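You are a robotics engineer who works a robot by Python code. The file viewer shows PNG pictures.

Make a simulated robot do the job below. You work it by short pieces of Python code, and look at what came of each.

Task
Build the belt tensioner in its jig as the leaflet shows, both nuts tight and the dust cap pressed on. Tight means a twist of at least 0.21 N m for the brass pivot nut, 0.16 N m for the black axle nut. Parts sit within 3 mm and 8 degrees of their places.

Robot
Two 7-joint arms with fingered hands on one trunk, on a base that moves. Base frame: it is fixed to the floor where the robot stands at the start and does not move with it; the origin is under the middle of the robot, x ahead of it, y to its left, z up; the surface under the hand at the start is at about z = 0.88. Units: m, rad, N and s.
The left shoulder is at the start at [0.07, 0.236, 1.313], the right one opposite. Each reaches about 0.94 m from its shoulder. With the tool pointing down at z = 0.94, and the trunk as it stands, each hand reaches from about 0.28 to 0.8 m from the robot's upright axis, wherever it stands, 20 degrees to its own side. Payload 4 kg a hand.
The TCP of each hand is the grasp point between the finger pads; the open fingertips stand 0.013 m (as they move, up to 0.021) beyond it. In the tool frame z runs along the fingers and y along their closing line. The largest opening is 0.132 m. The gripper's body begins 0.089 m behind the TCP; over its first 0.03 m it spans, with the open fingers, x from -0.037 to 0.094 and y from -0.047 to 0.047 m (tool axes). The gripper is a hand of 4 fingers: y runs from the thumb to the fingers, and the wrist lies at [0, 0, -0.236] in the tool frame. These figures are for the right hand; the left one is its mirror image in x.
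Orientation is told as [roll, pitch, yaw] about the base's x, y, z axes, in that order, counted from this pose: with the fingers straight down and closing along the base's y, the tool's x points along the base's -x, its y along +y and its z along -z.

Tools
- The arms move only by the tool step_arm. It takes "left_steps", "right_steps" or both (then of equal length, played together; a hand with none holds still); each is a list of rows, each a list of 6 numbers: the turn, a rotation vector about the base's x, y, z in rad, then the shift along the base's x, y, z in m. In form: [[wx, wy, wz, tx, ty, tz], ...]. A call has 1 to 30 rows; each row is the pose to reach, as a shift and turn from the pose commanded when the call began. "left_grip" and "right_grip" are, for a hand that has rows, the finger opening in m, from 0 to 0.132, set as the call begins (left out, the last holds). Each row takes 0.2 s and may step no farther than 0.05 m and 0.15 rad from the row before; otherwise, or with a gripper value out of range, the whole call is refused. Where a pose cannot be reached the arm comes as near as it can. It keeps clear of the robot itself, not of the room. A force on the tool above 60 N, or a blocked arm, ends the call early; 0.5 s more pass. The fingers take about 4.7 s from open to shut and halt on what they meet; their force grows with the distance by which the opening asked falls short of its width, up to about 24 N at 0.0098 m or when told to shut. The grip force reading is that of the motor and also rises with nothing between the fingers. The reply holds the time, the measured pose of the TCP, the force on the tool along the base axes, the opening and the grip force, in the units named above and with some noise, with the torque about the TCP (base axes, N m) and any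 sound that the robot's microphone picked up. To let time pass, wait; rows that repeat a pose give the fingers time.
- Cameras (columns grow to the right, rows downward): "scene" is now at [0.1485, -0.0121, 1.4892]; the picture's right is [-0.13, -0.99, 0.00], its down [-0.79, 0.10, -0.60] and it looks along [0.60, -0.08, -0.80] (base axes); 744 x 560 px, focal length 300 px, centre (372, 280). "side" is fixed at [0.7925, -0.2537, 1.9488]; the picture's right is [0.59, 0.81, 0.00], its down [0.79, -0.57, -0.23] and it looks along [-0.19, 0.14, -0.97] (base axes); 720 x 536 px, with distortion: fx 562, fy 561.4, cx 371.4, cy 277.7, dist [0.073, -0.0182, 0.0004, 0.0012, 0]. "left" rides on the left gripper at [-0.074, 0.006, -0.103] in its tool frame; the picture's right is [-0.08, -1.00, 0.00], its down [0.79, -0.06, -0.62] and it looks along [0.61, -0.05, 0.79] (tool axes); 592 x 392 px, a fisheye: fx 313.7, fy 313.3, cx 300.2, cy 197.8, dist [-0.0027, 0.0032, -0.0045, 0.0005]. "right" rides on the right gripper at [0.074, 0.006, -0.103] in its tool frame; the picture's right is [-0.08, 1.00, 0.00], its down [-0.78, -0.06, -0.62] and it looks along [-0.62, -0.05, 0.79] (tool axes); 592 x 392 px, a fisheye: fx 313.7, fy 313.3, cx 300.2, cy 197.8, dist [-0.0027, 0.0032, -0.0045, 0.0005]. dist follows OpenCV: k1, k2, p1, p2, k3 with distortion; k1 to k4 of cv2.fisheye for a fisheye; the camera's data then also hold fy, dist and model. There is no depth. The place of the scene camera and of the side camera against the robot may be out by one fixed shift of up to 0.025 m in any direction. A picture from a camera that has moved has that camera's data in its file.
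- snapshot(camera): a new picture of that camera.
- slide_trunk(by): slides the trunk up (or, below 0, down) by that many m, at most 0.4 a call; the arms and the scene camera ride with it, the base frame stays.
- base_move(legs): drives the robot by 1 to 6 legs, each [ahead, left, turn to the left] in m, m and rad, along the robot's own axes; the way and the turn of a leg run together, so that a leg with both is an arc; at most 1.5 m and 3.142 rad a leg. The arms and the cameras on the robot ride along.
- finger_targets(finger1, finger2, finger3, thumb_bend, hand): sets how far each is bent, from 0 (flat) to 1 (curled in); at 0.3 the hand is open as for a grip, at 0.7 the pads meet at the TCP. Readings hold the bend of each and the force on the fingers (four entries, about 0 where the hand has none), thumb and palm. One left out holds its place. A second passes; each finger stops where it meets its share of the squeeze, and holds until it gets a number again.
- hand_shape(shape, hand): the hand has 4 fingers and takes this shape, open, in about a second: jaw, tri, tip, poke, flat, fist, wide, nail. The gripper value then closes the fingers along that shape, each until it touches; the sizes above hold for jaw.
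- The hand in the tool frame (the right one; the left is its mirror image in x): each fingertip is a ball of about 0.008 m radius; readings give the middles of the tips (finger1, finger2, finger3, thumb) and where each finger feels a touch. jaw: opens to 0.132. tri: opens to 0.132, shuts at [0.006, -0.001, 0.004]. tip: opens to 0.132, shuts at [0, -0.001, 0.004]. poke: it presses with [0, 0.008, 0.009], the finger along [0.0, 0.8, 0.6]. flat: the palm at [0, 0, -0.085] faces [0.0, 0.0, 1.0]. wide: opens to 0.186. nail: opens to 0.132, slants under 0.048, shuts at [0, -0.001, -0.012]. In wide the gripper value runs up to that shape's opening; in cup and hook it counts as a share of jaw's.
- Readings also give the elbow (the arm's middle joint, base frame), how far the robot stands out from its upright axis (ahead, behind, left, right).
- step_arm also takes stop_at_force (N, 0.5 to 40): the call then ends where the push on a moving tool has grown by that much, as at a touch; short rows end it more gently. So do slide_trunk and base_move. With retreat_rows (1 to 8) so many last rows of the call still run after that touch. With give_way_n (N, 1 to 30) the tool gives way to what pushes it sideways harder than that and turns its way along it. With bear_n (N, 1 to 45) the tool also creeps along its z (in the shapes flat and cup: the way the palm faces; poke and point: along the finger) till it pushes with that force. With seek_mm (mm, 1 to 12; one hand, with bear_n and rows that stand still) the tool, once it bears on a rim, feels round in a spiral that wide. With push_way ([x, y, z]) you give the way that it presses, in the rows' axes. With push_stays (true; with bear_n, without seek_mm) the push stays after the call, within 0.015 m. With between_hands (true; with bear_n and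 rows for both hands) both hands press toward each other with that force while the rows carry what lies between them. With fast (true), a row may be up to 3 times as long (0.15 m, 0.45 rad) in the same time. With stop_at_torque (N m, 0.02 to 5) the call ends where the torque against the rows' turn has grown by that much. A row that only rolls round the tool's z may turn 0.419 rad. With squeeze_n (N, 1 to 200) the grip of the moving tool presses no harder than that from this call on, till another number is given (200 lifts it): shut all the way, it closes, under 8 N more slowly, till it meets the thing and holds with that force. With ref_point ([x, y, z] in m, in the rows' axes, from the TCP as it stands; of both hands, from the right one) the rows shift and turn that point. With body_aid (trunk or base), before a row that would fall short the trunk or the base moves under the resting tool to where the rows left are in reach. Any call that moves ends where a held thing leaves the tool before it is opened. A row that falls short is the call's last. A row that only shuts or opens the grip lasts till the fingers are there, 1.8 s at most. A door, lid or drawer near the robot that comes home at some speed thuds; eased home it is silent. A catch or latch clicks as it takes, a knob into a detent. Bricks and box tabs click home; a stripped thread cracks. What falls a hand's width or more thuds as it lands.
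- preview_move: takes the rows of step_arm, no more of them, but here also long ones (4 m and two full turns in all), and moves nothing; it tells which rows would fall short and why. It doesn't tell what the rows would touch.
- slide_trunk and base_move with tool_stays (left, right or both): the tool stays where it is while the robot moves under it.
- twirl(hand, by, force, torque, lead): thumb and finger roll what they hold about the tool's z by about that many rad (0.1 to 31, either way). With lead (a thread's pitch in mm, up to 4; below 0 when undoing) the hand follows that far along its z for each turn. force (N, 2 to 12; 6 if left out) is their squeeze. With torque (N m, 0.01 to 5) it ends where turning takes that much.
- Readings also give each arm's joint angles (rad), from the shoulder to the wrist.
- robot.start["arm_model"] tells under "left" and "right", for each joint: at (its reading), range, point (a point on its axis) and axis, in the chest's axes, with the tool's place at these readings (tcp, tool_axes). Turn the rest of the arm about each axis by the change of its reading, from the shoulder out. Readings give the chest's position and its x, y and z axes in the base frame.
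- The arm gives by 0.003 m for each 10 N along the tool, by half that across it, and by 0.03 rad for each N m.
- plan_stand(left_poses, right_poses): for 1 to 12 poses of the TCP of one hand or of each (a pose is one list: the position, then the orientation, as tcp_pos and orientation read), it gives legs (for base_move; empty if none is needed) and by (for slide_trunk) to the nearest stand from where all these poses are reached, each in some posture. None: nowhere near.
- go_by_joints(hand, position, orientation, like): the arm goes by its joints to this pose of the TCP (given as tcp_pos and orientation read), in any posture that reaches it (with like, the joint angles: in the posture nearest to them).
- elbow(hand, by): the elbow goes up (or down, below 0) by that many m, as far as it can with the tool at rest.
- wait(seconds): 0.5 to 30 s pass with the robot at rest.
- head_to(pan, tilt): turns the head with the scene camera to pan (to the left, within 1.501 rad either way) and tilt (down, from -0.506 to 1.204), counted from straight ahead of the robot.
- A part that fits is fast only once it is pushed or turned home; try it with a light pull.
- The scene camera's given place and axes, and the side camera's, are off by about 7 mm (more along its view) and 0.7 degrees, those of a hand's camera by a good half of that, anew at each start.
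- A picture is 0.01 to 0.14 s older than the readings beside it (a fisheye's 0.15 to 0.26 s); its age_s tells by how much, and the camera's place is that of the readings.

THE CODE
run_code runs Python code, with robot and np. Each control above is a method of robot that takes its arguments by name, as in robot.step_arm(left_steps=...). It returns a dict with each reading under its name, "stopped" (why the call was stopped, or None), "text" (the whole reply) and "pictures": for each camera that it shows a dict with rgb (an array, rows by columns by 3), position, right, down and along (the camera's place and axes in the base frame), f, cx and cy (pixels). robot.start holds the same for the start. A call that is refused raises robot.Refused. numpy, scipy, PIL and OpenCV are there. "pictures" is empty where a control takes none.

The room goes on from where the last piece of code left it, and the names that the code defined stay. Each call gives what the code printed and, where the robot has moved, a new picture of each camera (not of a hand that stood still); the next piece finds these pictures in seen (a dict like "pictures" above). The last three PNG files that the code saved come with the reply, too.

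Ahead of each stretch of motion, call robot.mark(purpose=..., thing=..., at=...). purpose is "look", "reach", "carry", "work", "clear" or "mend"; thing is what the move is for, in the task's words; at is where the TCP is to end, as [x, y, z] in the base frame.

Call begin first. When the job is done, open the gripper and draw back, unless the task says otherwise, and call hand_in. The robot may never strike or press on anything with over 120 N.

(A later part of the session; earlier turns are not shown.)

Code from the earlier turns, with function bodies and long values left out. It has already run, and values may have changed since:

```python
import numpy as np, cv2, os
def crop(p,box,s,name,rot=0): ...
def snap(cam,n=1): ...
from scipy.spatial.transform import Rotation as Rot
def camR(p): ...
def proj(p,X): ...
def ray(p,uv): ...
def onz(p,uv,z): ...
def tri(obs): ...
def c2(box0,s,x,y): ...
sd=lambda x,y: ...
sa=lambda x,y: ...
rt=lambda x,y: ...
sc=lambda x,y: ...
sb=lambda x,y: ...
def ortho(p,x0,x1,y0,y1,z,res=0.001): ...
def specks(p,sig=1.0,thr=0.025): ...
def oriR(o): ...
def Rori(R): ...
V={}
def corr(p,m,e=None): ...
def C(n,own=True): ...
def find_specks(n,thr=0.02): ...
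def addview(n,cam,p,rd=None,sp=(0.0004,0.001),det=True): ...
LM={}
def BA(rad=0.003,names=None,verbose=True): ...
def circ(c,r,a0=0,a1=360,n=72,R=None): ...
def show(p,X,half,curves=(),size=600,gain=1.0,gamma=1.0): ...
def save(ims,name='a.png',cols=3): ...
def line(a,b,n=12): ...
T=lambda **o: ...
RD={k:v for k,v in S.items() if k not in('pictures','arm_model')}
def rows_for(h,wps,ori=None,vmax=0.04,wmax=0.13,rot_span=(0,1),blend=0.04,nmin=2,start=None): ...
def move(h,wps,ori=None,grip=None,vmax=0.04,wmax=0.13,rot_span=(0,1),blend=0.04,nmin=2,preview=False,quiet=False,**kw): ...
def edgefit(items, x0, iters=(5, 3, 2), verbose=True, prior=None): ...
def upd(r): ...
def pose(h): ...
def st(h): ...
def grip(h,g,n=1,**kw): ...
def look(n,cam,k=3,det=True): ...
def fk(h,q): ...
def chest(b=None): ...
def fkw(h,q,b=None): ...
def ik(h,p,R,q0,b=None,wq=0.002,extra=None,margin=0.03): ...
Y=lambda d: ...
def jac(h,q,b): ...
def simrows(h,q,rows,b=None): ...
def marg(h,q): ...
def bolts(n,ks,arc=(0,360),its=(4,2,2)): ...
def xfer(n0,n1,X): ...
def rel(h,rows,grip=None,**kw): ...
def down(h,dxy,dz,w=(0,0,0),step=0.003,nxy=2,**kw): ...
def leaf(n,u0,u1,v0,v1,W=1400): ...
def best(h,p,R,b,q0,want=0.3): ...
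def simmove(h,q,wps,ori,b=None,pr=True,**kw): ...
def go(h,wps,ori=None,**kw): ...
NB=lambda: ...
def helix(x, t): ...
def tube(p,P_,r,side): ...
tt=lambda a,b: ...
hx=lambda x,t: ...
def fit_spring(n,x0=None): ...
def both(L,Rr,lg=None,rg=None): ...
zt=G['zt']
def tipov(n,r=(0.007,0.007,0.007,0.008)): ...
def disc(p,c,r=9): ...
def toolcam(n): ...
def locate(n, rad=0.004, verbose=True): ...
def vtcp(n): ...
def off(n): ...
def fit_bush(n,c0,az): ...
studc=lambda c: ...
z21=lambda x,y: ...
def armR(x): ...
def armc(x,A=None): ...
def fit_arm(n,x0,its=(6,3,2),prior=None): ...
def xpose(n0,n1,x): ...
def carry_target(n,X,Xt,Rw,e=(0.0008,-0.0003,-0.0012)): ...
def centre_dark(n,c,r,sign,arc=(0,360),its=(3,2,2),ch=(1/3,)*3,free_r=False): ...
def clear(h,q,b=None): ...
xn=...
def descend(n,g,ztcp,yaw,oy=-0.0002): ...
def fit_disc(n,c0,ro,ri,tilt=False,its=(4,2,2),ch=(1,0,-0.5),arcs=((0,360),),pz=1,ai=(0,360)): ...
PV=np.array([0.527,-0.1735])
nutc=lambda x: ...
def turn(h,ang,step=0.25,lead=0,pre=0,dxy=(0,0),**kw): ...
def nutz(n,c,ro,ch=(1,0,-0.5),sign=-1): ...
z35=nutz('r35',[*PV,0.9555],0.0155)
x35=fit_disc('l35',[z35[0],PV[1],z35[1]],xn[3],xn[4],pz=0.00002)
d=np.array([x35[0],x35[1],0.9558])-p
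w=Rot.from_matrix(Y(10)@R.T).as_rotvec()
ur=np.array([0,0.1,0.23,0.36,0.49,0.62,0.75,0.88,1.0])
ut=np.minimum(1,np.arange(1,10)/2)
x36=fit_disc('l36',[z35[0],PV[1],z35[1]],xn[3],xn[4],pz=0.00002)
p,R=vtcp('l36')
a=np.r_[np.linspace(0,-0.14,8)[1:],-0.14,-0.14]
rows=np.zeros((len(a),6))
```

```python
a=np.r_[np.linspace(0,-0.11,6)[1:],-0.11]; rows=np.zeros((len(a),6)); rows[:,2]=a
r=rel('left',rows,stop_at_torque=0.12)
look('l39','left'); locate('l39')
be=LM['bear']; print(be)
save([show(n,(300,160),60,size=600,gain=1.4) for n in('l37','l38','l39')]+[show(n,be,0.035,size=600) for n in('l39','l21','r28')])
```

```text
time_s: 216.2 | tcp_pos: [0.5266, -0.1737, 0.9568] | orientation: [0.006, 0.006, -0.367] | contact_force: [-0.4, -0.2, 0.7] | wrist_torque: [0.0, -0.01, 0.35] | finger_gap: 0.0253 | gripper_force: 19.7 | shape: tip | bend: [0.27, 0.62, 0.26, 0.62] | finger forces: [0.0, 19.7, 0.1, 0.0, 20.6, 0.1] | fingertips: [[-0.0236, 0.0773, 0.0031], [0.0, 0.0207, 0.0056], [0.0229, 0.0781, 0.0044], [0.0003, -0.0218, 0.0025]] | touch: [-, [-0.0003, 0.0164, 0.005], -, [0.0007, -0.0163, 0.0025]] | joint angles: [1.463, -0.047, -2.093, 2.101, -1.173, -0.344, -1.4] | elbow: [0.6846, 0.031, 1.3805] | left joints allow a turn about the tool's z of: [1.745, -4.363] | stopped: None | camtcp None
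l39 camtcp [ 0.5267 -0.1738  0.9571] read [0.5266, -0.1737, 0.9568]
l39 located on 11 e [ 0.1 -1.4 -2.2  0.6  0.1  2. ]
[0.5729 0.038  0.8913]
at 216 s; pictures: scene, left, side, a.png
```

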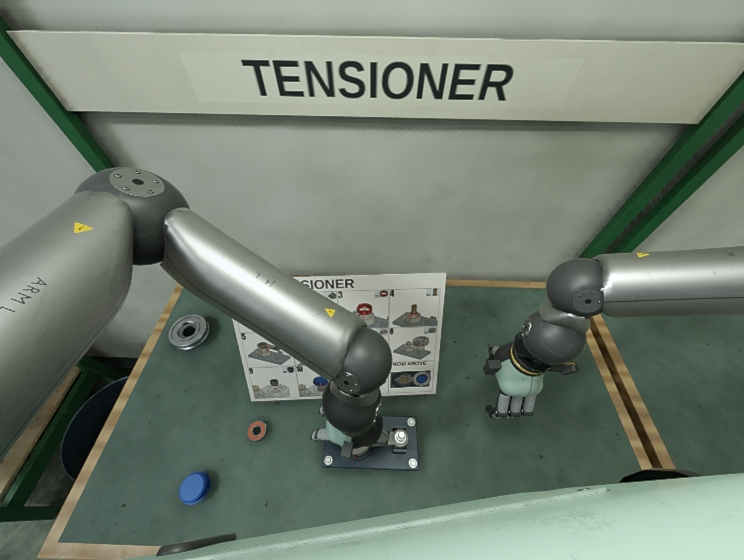

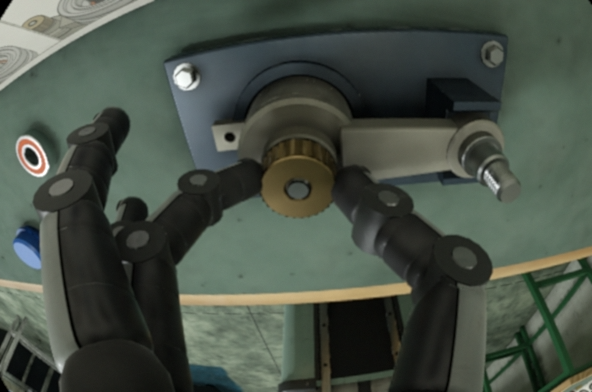

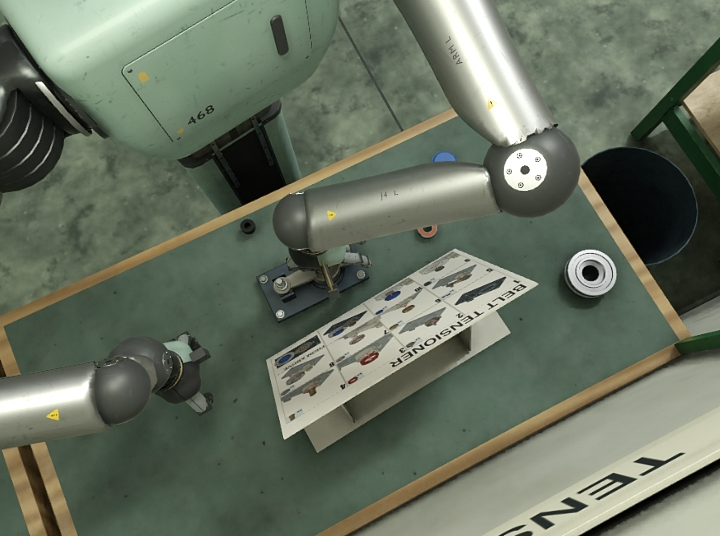

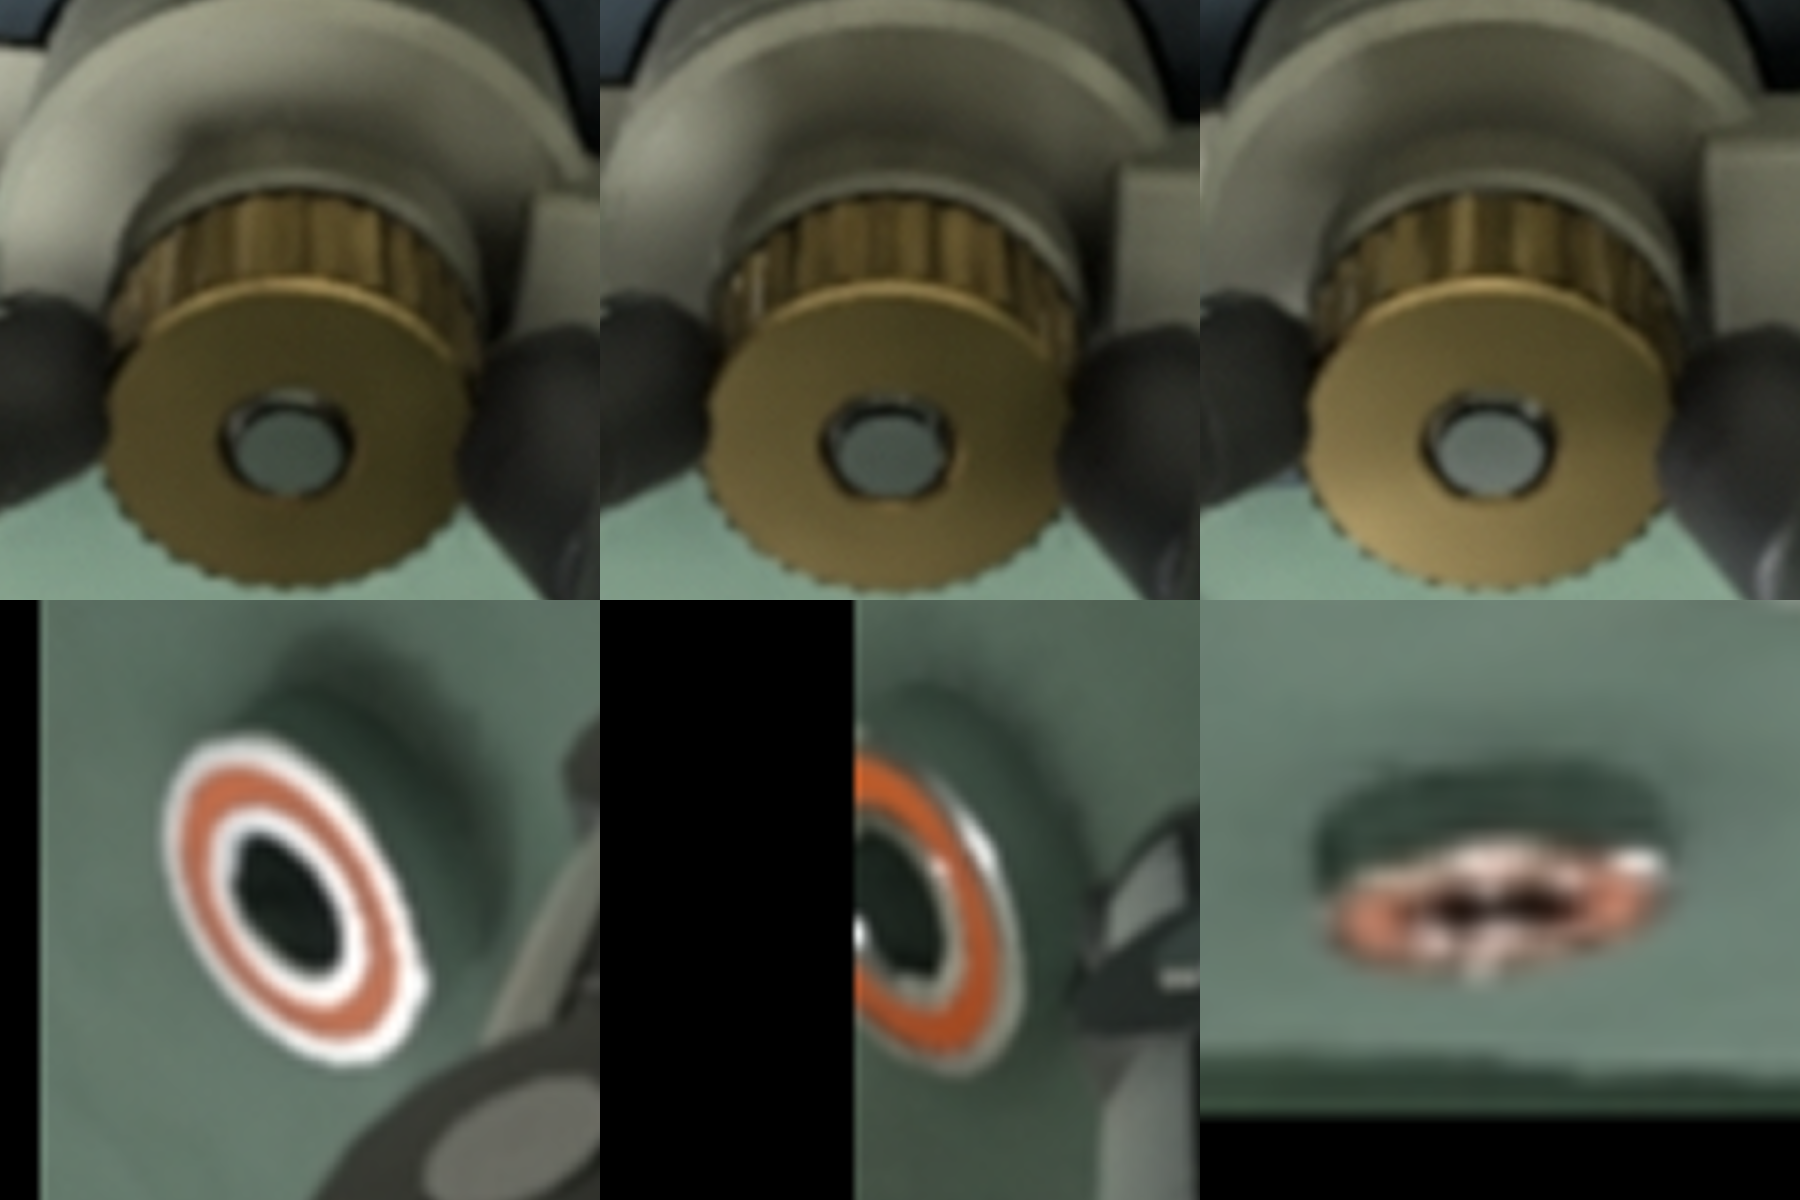

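```python
robot.mark(purpose='clear',thing='brass pivot nut',at=[0.53,-0.16,0.99])
r=grip('left',0.056)
wp=[[0.527,-0.174,0.995],[0.555,-0.03,0.975],[be[0]-0.001,be[1],0.935]]
q2=simmove('left',np.array(RD['left_joint angles']),wp,40,None,blend=0.025,rot_span=(0.12,0.9))
q3=simmove('left',q2,[[be[0],be[1],0.894]],40)
robot.mark(purpose='reach',thing='bearing',at=[be[0],be[1],0.895])
r=go('left',wp,40,blend=0.025,rot_span=(0.12,0.9))
look('l40','left'); locate('l40'); look('r40','right'); locate('r40'); look('side40','side'); look('scene40','scene'); locate('scene40')
save([show('l40',be,0.035,[circ(be,0.02),circ(be,0.0085,n=20),circ([*be[:2],zt],0.02)],size=1000,gain=1.3)]); print(show.last)
save([show(n,[0.52,-0.21,0.93],0.1,size=650,gain=1.2) for n in('side40','scene40','r40')],'b.png')
```

```text
time_s: 217.8 | tcp_pos: [0.526, -0.1733, 0.9567] | orientation: [0.006, 0.007, -0.377] | contact_force: [0.1, -0.2, 0.3] | mean force: [-0.08, -0.46, 0.06] | wrist_torque: [-0.02, -0.01, -0.03] | finger_gap: 0.0549 | gripper_force: 0.0 | shape: tip | bend: [0.01, 0.53, 0.02, 0.53] | finger forces: [0.0, 0.1, 0.1, 0.0, 0.0, 0.0] | fingertips: [[-0.0228, 0.1024, -0.0116], [0.0001, 0.0355, 0.0068], [0.0228, 0.1009, -0.0102], [0.0001, -0.0372, 0.0037]] | joint angles: [1.463, -0.047, -2.094, 2.103, -1.171, -0.346, -1.408] | elbow: [0.6846, 0.031, 1.3805] | left joints allow a turn about the tool's z of: [1.745, -4.363] | stopped: None | camtcp None
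 rows 14 err 0.0 marg 0.17 clr [0.16  0.154 0.083 0.07  0.046 0.156] q [ 1.47  0.73 -2.24  2.26 -1.   -0.51 -1.04] elbow [0.62 0.28 1.39]
 rows 2 err 0.0 marg 0.3 clr [0.136 0.132 0.061 0.05  0.024 0.135] q [ 1.38  0.71 -2.26  2.15 -0.91 -0.55 -1.14] elbow [0.62 0.28 1.36]
time_s: 221.5 | tcp_pos: [0.5708, 0.0374, 0.934] | orientation: [0.0, -0.004, 0.697] | contact_force: [-0.1, 0.3, -0.7] | wrist_torque: [0.0, -0.02, -0.01] | finger_gap: 0.0555 | gripper_force: 0.2 | shape: tip | bend: [0.02, 0.53, 0.01, 0.53] | finger forces: [0.1, 0.0, 0.0, 0.0, 0.0, 0.0] | fingertips: [[-0.0241, 0.101, -0.0111], [0.0001, 0.0355, 0.0068], [0.023, 0.1019, -0.012], [0.0001, -0.0372, 0.0037]] | joint angles: [1.421, 0.747, -2.182, 2.267, -1.054, -0.531, -1.03] | elbow: [0.6092, 0.2908, 1.3741] | left joints allow a turn about the tool's z of: [1.92, -4.014] | stopped: None | camtcp None
l40 camtcp [0.5715 0.0355 0.935 ] read [0.5708, 0.0374, 0.934]
l40 located on 8 e [ 1.3  2.5 -1.1  0.6 -0.7  0.9]
r40 camtcp [ 0.5705 -0.462   0.9781] read [0.5702, -0.4626, 0.9798]
r40 located on 28 e [ 0.9  0.4 -0.1  0.5  0.   2.2]
scene40 located on 66 e [ 0.1 -0.   0.1  0.1  0.4 -0. ]
(array([233.4227,  71.0632]), np.float64(7.3852214340078355))
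at 222 s; pictures: scene, left, side, a.png, b.png
```

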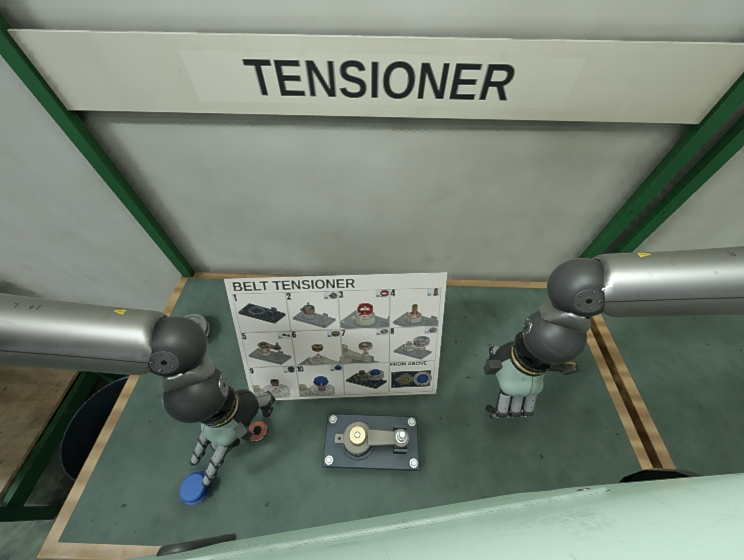

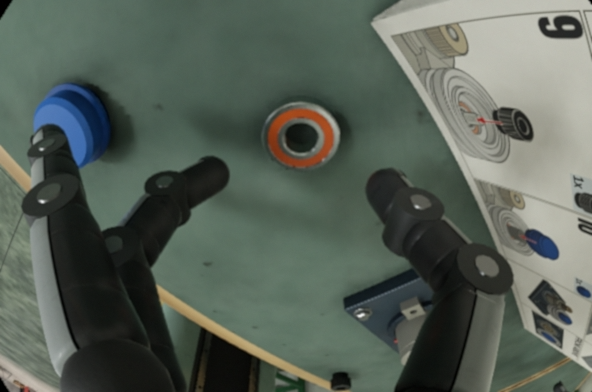

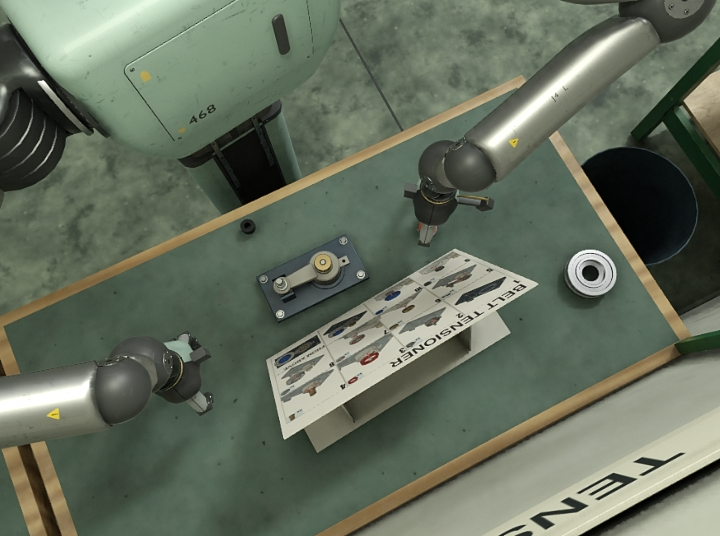

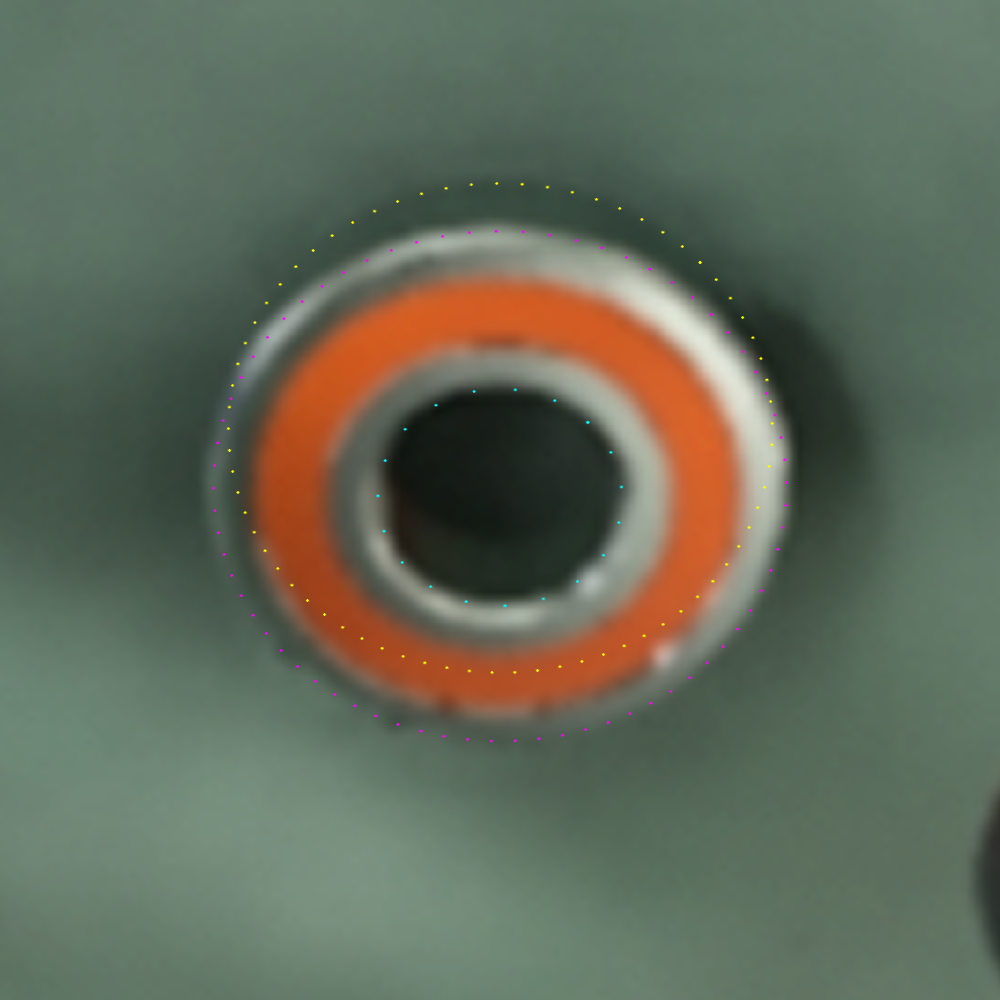

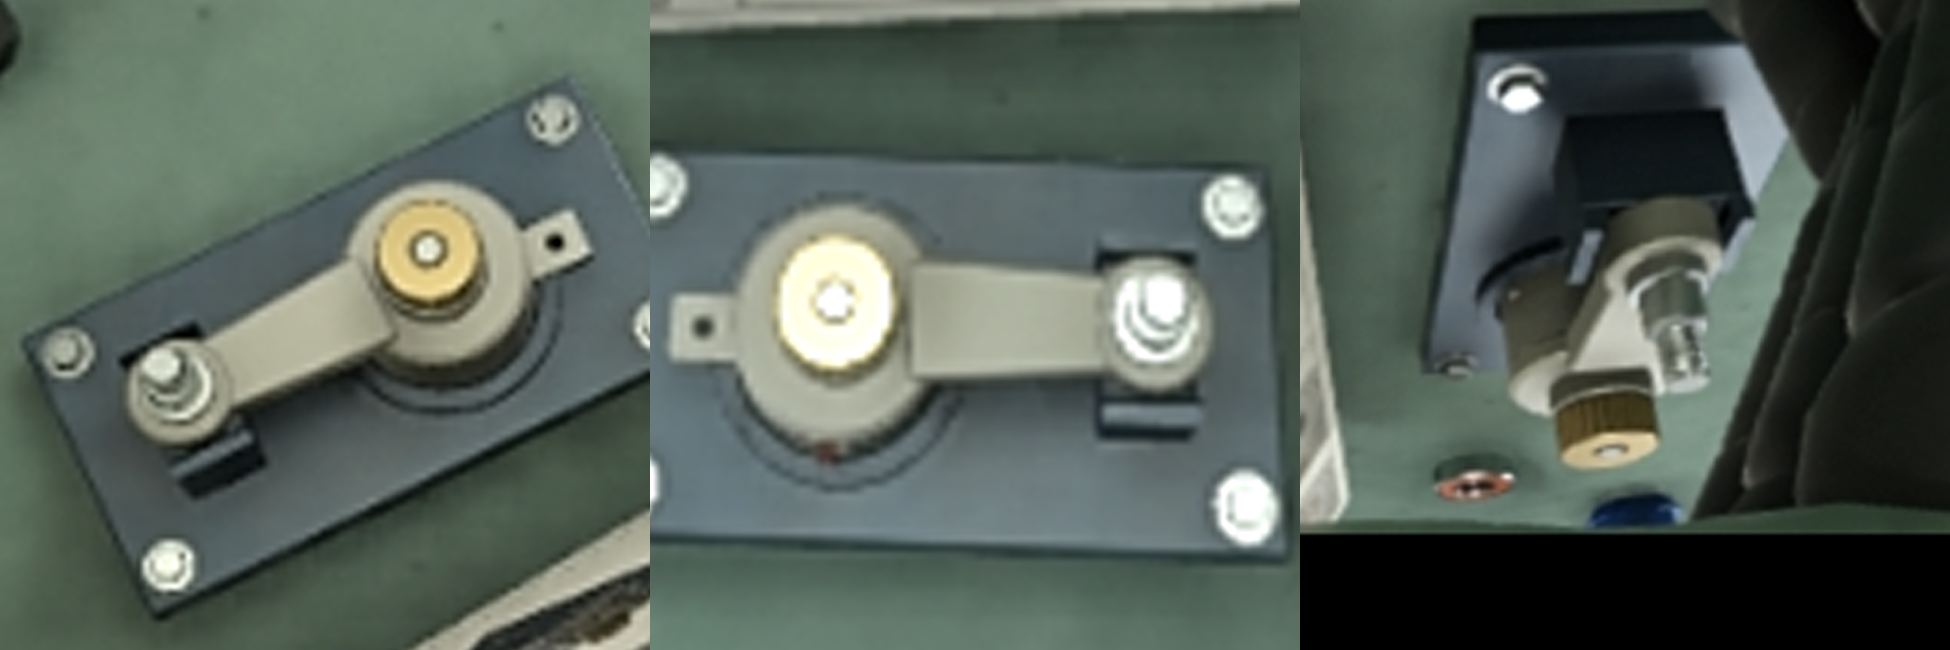

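```python
OR=(1,0,-1)
xbe=edgefit([('l40',lambda x:circ(x[:3],x[3],0,360,50),-1,OR),('l40',lambda x:circ(x[:3],x[4],0,360,40),1,OR),('l39',lambda x:circ(x[:3],x[3],0,360,30),-1,OR),('l39',lambda x:circ(x[:3],x[4],0,360,30),1,OR),('r3',lambda x:circ(x[:3],x[3],0,360,30),-1,OR),('r3',lambda x:circ(x[:3],x[4],0,360,30),1,OR)],[*be,0.017,0.012],iters=(3,2,2))
x40=fit_disc('l40',xbe,xbe[3],xbe[4],ch=OR,pz=1e-5)
def descend(n,g,ztcp,yaw,oy=-0.0002,tilt=0):
    h=V[n]['cam']; p,R=vtcp(n); g=np.array([g[0],g[1],0])-R@[0,oy,0]
    d=g[:2]-p[:2]; dz=ztcp-p[2]; print('descend',d,dz)
    w=Rot.from_matrix(Y(yaw)@Rot.from_rotvec([tilt,0,0]).as_matrix()@R.T).as_rotvec()
    m=max(5,int(np.ceil(abs(dz)/0.007))); t=np.arange(1,m+1)/m; zs=dz*(1-np.cos(np.pi*t))/2; u=np.minimum(1,t*1.7)[:,None]
    rows=np.c_[u*w,u*d,zs]; pr=robot.preview_move(**{h+'_steps':rows.round(5).tolist()}); assert 'every row' in pr['text'],pr['text']
    return rel(h,rows)
r=descend('l40',x40,0.898,38,tilt=-0.035)
r=down('left',(0,0),-0.008,step=0.0016,nxy=1,stop_at_force=3)
r=grip('left',0.0,squeeze_n=12)
look('l41','left'); V['l41']['e']=V['l40']['e'].copy(); locate('l41')
x41=fit_disc('l41',xbe,xbe[3],xbe[4],ch=OR,tilt=True,its=(6,3,2)); p,R=vtcp('l41'); print(R.T@(x41[:3]-p),p)
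```

```text
fit [0.57327, 0.03846, 0.89298, 0.01667, 0.01198] n 210 med 0.11
fit [0.57324, 0.03848, 0.89298, -0.0, 0.0] n 95 med 0.1
descend [0.0002 0.0006] -0.03585693296812398
time_s: 223.0 | tcp_pos: [0.5703, 0.0369, 0.8983] | orientation: [0.035, 0.0, 0.659] | contact_force: [0.0, 0.1, -0.2] | wrist_torque: [0.03, 0.02, 0.02] | finger_gap: 0.0555 | gripper_force: 0.1 | shape: tip | bend: [0.02, 0.53, 0.01, 0.53] | finger forces: [0.1, 0.0, 0.1, 0.0, 0.0, 0.0] | fingertips: [[-0.0241, 0.101, -0.0111], [0.0001, 0.0355, 0.0068], [0.023, 0.1019, -0.012], [0.0001, -0.0372, 0.0037]] | joint angles: [1.346, 0.696, -2.196, 2.154, -1.012, -0.538, -1.117] | elbow: [0.6155, 0.2786, 1.3541] | left joints allow a turn about the tool's z of: [1.92, -4.189] | stopped: None | camtcp None
time_s: 224.4 | tcp_pos: [0.573, 0.0368, 0.896] | orientation: [0.033, -0.003, 0.658] | contact_force: [-0.2, 0.3, 0.6] | wrist_torque: [-0.01, -0.03, 0.0] | finger_gap: 0.0555 | gripper_force: 0.0 | shape: tip | bend: [0.02, 0.53, 0.01, 0.53] | finger forces: [0.0, 0.0, 0.0, 0.1, 0.9, 0.0] | fingertips: [[-0.0241, 0.101, -0.0111], [0.0001, 0.0355, 0.0068], [0.023, 0.1019, -0.012], [0.0001, -0.0372, 0.0037]] | touch: [-, -, -, [0.0001, -0.0419, 0.014]] | joint angles: [1.339, 0.695, -2.197, 2.147, -1.004, -0.541, -1.127] | elbow: [0.6151, 0.2754, 1.3515] | left joints allow a turn about the tool's z of: [1.92, -4.189] | stopped in row 4 (left hand): the force on the tool changed by as much as was asked; the commanded pose now lies on the row's line, as far along as the tool got | stopped: stopped in row 4 (left hand): the force on the tool changed by as much as was asked; the commanded pose now lies on the row's line, as far along as the tool got | camtcp None
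time_s: 226.1 | tcp_pos: [0.573, 0.0371, 0.896] | orientation: [0.033, -0.003, 0.658] | contact_force: [0.7, 0.1, 1.1] | mean force: [0.26, -0.41, 1.26] | wrist_torque: [-0.04, -0.04, -0.02] | finger_gap: 0.0343 | gripper_force: 11.1 | shape: tip | bend: [0.11, 0.61, 0.09, 0.59] | finger forces: [0.0, 10.9, 0.1, 0.0, 12.3, 0.1] | fingertips: [[-0.0228, 0.0931, -0.0043], [0.0, 0.0235, 0.0058], [0.0231, 0.0953, -0.0061], [0.0004, -0.0281, 0.0038]] | touch: [-, [0.0, 0.0184, 0.0041], -, [-0.0002, -0.0229, 0.0047]] | joint angles: [1.339, 0.698, -2.197, 2.147, -1.002, -0.541, -1.131] | elbow: [0.6151, 0.2754, 1.3515] | left joints allow a turn about the tool's z of: [1.92, -4.189] | stopped: None | camtcp None
l41 camtcp [0.5717 0.0369 0.8952] read [0.573, 0.0371, 0.896]
l41 located on 8 e [ 0.5  0.2 -1.7 -0.  -1.3  1.4]
fit [0.57397, 0.03718, 0.89278, -0.00243, 0.02] n 95 med 0.11
[-0.0013 -0.0008  0.0006] [0.5724 0.037  0.8934]
at 226 s; pictures: scene, left, side
```

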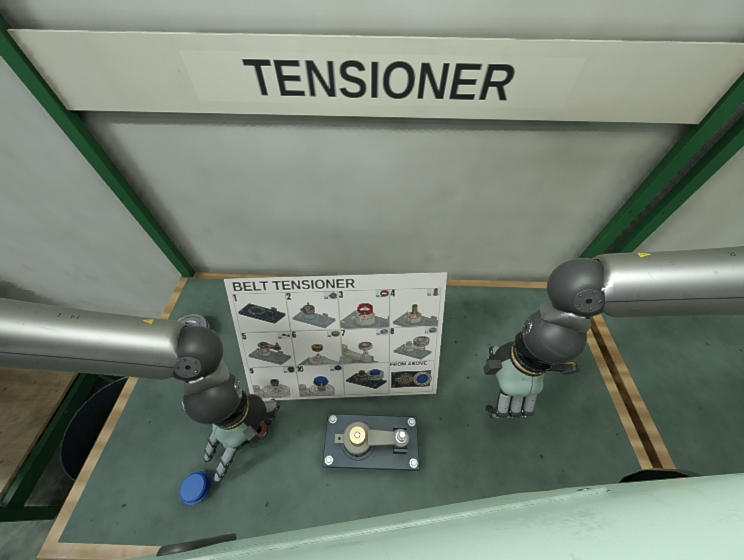

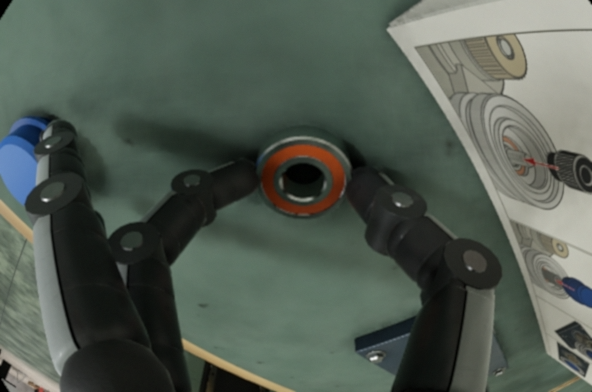

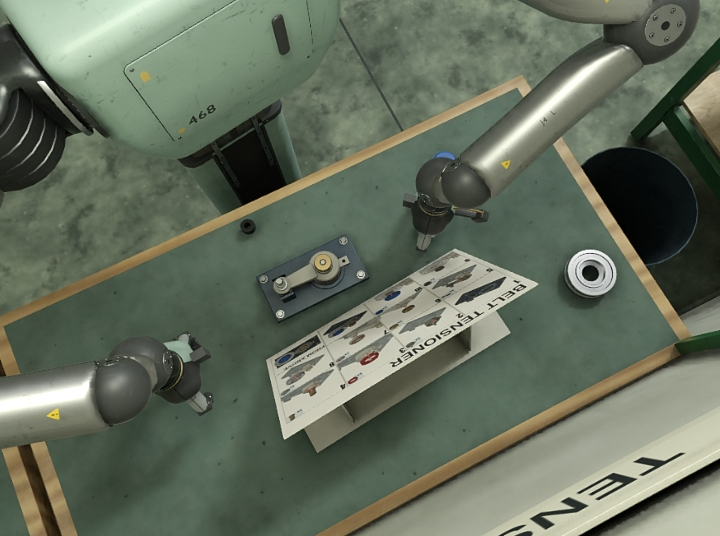

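```python
AX=edgefit([('l38',lambda x:circ(x,0.0161,20,170,30),0),('l39',lambda x:circ(x,0.0161,20,170,30),0),('l35',lambda x:circ(x,0.0161,20,170,30),0),('r40',lambda x:circ(x,0.0161,200,340,30),-1)],[0.5135,-0.2572,0.9385],iters=(3,2,2))
Rw=Rot.from_euler('z',np.radians(12)).as_matrix()
pt,Rt=carry_target('l41',x41[:3],[AX[0],AX[1],0.992],Rw); print(pt)
wp=[[0.572,0.037,0.975],[0.535,-0.13,0.997],pt+[0.003,0.02,0.005],pt]
q2=simmove('left',np.array(RD['left_joint angles']),wp,Rt,None,blend=0.05,rot_span=(0.15,0.9))
robot.mark(purpose='carry',thing='bearing',at=[AX[0],AX[1],0.956])
r=go('left',wp,Rt,blend=0.05,rot_span=(0.15,0.9),vmax=0.035)
look('l42','left'); locate('l42'); look('r42','right'); locate('r42')
x42=fit_disc('l42',xfer('l41','l42',x41[:3]),xbe[3],xbe[4],ch=OR,tilt=True); print(xfer('l41','l42',x41[:3]))
axc=lambda c:[circ([*c[:2],AX[2]],0.0161,n=40),circ([*c[:2],0.9705],0.005,n=16),circ([*c[:2],0.954],0.008,n=24),circ([*c[:2],0.9425],0.011,n=24)]
bec=lambda x:[circ(x[:3],xbe[3],n=40),circ(x[:3]-[0,0,0.012],0.02,n=40)]
save([show(n,[AX[0],AX[1],0.96],0.05,axc(AX)+bec(x42),size=800,gain=1.4) for n in('l42','r42')]+[show(n,[AX[0],AX[1],0.955],0.035,axc(AX),size=800,gain=1.4) for n in('l39','l27')],cols=2)
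```

```text
fit [0.51357, -0.25745, 0.93821] n 99 med 0.32
[ 0.5113 -0.2576  0.9939]
 rows 13 err 0.0 marg 0.1 clr [0.139 0.136 0.067 0.052 0.032 0.142] q [ 1.41 -0.23 -1.89  1.92 -1.37 -0.21 -0.12] elbow [ 0.67 -0.04  1.37]
time_s: 229.9 | tcp_pos: [0.5118, -0.2562, 0.9935] | orientation: [0.031, 0.002, 0.874] | contact_force: [-0.8, -0.3, -0.5] | wrist_torque: [0.0, 0.01, -0.02] | finger_gap: 0.0343 | gripper_force: 11.8 | shape: tip | bend: [0.16, 0.61, 0.26, 0.59] | finger forces: [0.1, 11.1, 0.1, 0.0, 11.1, 0.0] | fingertips: [[-0.0224, 0.0867, 0.0], [0.0, 0.0235, 0.0058], [0.0233, 0.0781, 0.0033], [0.0001, -0.0274, 0.003]] | touch: [-, [0.0, 0.0178, 0.0048], -, [0.0003, -0.021, 0.004]] | joint angles: [1.494, -0.257, -1.948, 1.953, -1.265, -0.171, -0.075] | elbow: [0.6697, -0.0473, 1.3975] | left joints allow a turn about the tool's z of: [2.967, -3.142] | stopped: None | camtcp None
l42 camtcp [ 0.5112 -0.2572  0.9937] read [0.5118, -0.2562, 0.9935]
l42 located on 23 e [ 0.6 -1.7 -1.7  0.9  0.4 -0.8]
r42 camtcp [ 0.5717 -0.4628  0.9784] read [0.5701, -0.4622, 0.9783]
r42 located on 31 e [ 0.   0.4 -0.7  0.9  0.8 -0.3]
fit [0.51341, -0.25751, 0.99136, 0.00566, 0.02022] n 95 med 0.19
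[ 0.5134 -0.2578  0.991 ]
at 230 s; pictures: scene, left, side, a.png
```

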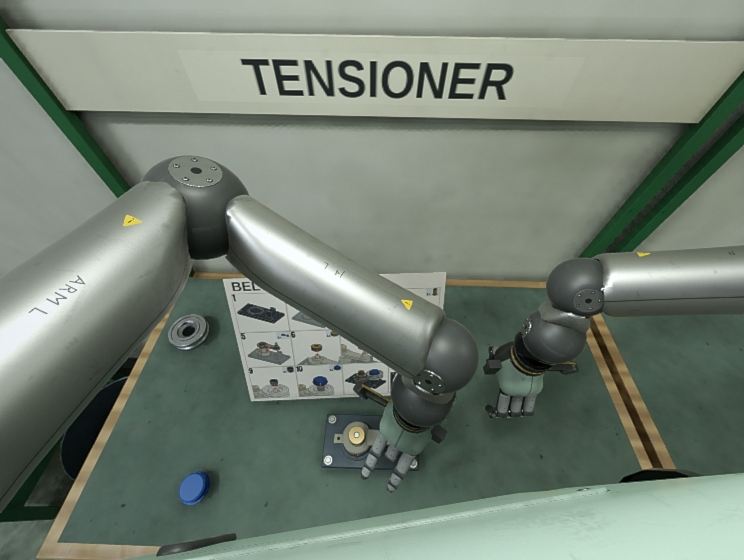

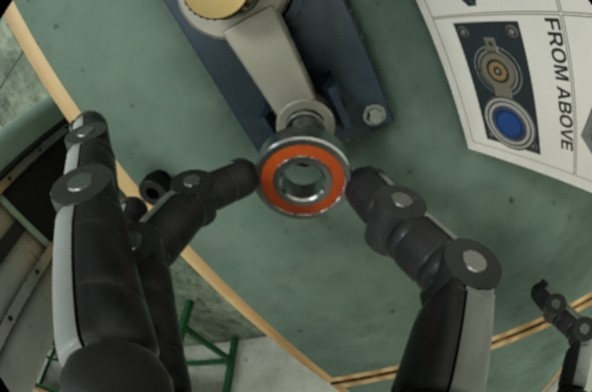

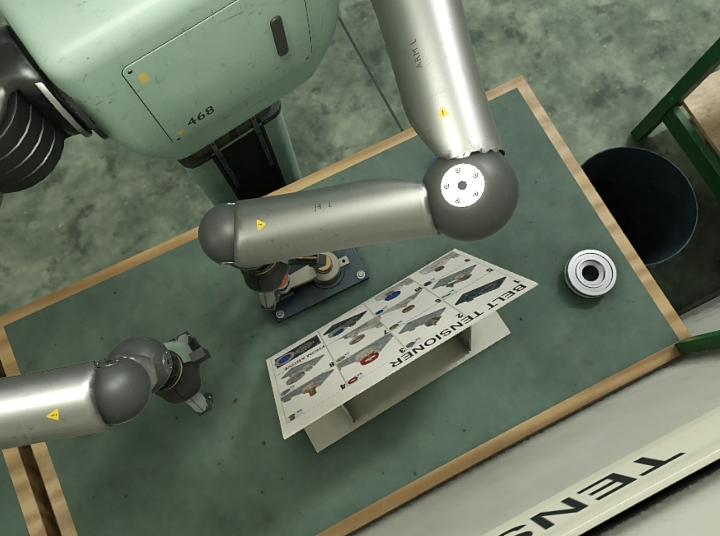

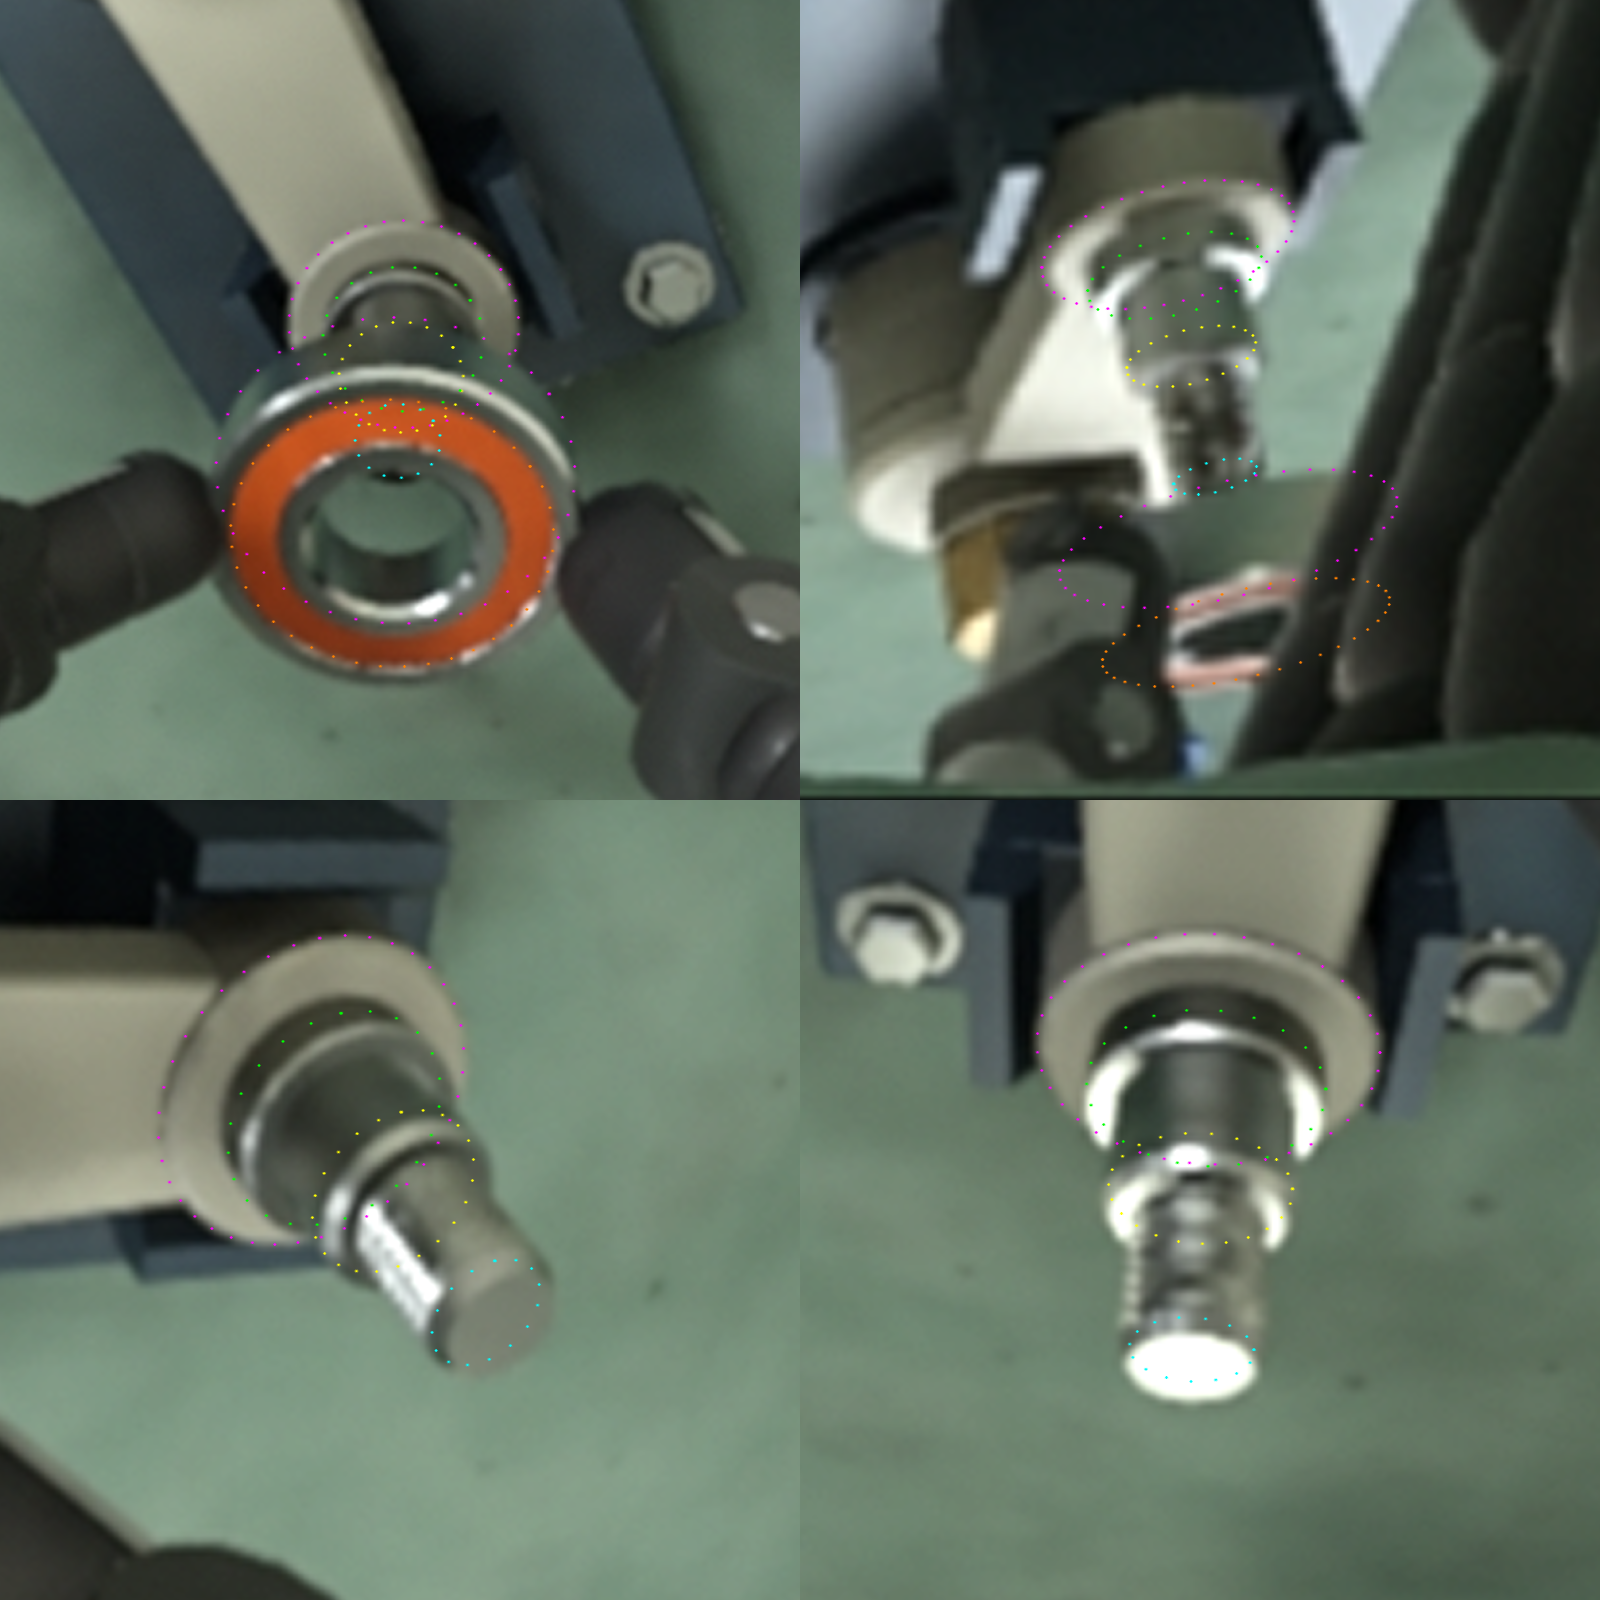

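```python
r=down('left',(0.0001,0.0001),-0.020,w=(0,-0.008,0),step=0.005)
look('l43','left'); bolts('l43',['bFR'],its=(6,3,2)); locate('l43')
x43=fit_disc('l43',xfer('l42','l43',x42[:3]),xbe[3],xbe[4],ch=OR,tilt=True)
a43=edgefit([('l43',lambda x:circ([*x,AX[2]],0.0161,0,95,30),0)],AX[:2],iters=(3,2,2))
print((a43-x43[:2])*1000)
save([show('l43',[AX[0],AX[1],0.96],0.03,[circ([*a43,AX[2]],0.0161,n=40),circ([*a43,0.9722],0.005,n=24),circ([*x43[:2],0.9722],0.005,n=24)]+bec(x43),size=1000,gain=1.6)])
```

```text
time_s: 231.1 | tcp_pos: [0.5114, -0.2569, 0.9737] | orientation: [0.025, -0.006, 0.873] | contact_force: [-0.2, -1.2, -1.1] | wrist_torque: [0.03, 0.03, -0.01] | finger_gap: 0.0343 | gripper_force: 12.2 | shape: tip | bend: [0.16, 0.61, 0.26, 0.59] | finger forces: [0.0, 11.1, 0.0, 0.0, 11.1, 0.0] | fingertips: [[-0.0224, 0.0867, 0.0], [0.0, 0.0235, 0.0058], [0.0233, 0.0781, 0.0033], [0.0001, -0.0274, 0.003]] | touch: [-, [0.0002, 0.0183, 0.0049], -, [0.0, -0.0209, 0.0044]] | joint angles: [1.461, -0.267, -1.995, 1.92, -1.239, -0.209, -0.098] | elbow: [0.6674, -0.0442, 1.386] | left joints allow a turn about the tool's z of: [2.967, -3.142] | stopped: None | camtcp None
l43 camtcp [ 0.5118 -0.2575  0.9739] read [0.5114, -0.2569, 0.9737]
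l43 bFR [-1.3 -0.3]
l43 located on 24 e [ 1.6  0.2 -0.2  1.5 -0.9 -0.1]
fit [0.51471, -0.25607, 0.97337, 0.00838, 0.01055] n 95 med 0.1
fit [0.51348, -0.25783] n 27 med 0.11
[-1.2281 -1.7554]
at 231 s; pictures: scene, left, side, a.png
```

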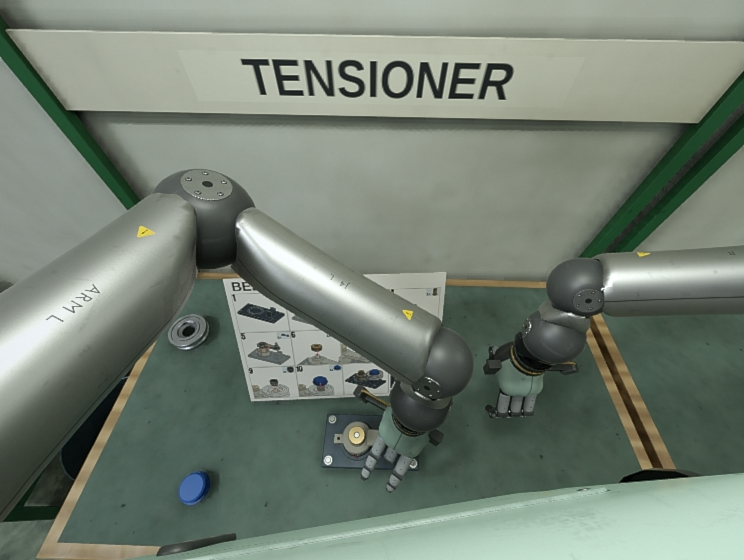

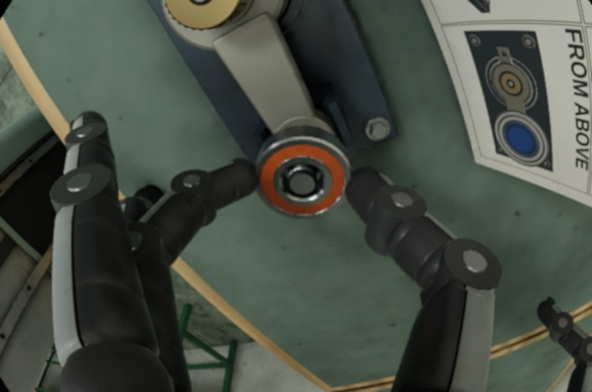

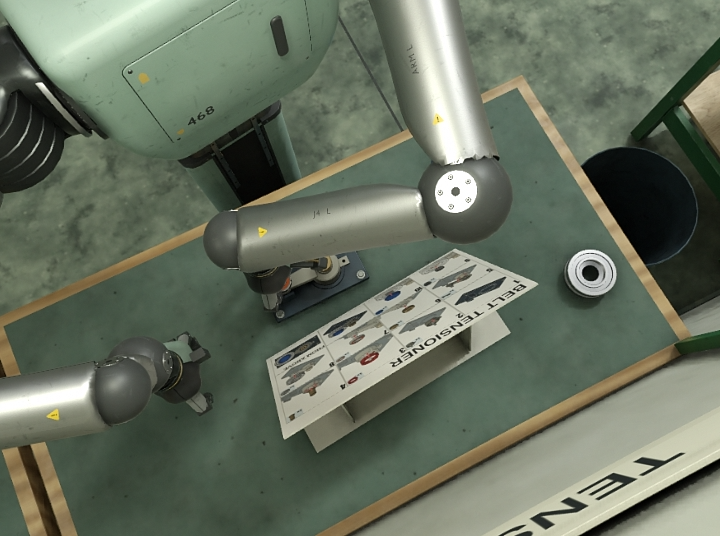

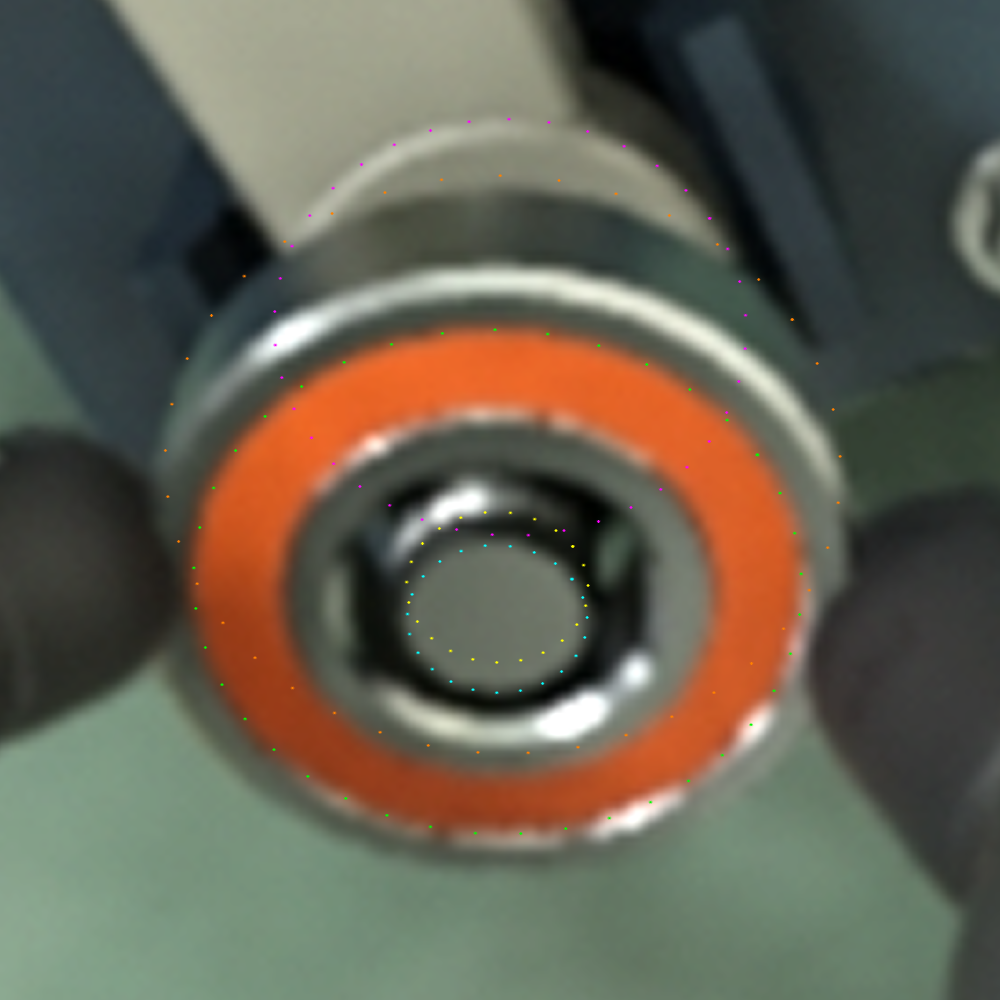

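```python
look('r43','right',k=5); locate('r43')
save([show('r43',[AX[0],AX[1],0.96],0.035,[circ(AX,0.0161,n=40),circ([*AX[:2],0.9722],0.005,n=24)]+bec(x43)+[circ(x43[:3],xbe[4])],size=1000,gain=1.4)]); print(show.last)
```

```text
r43 camtcp [ 0.5717 -0.4627  0.9784] read [0.5701, -0.4622, 0.9783]
r43 located on 28 e [ 0.1  0.3 -0.6  1.   0.9 -0.5]
(array([365.6684, 304.9501]), np.float64(13.915618100289251))
at 231 s; pictures: a.png
```

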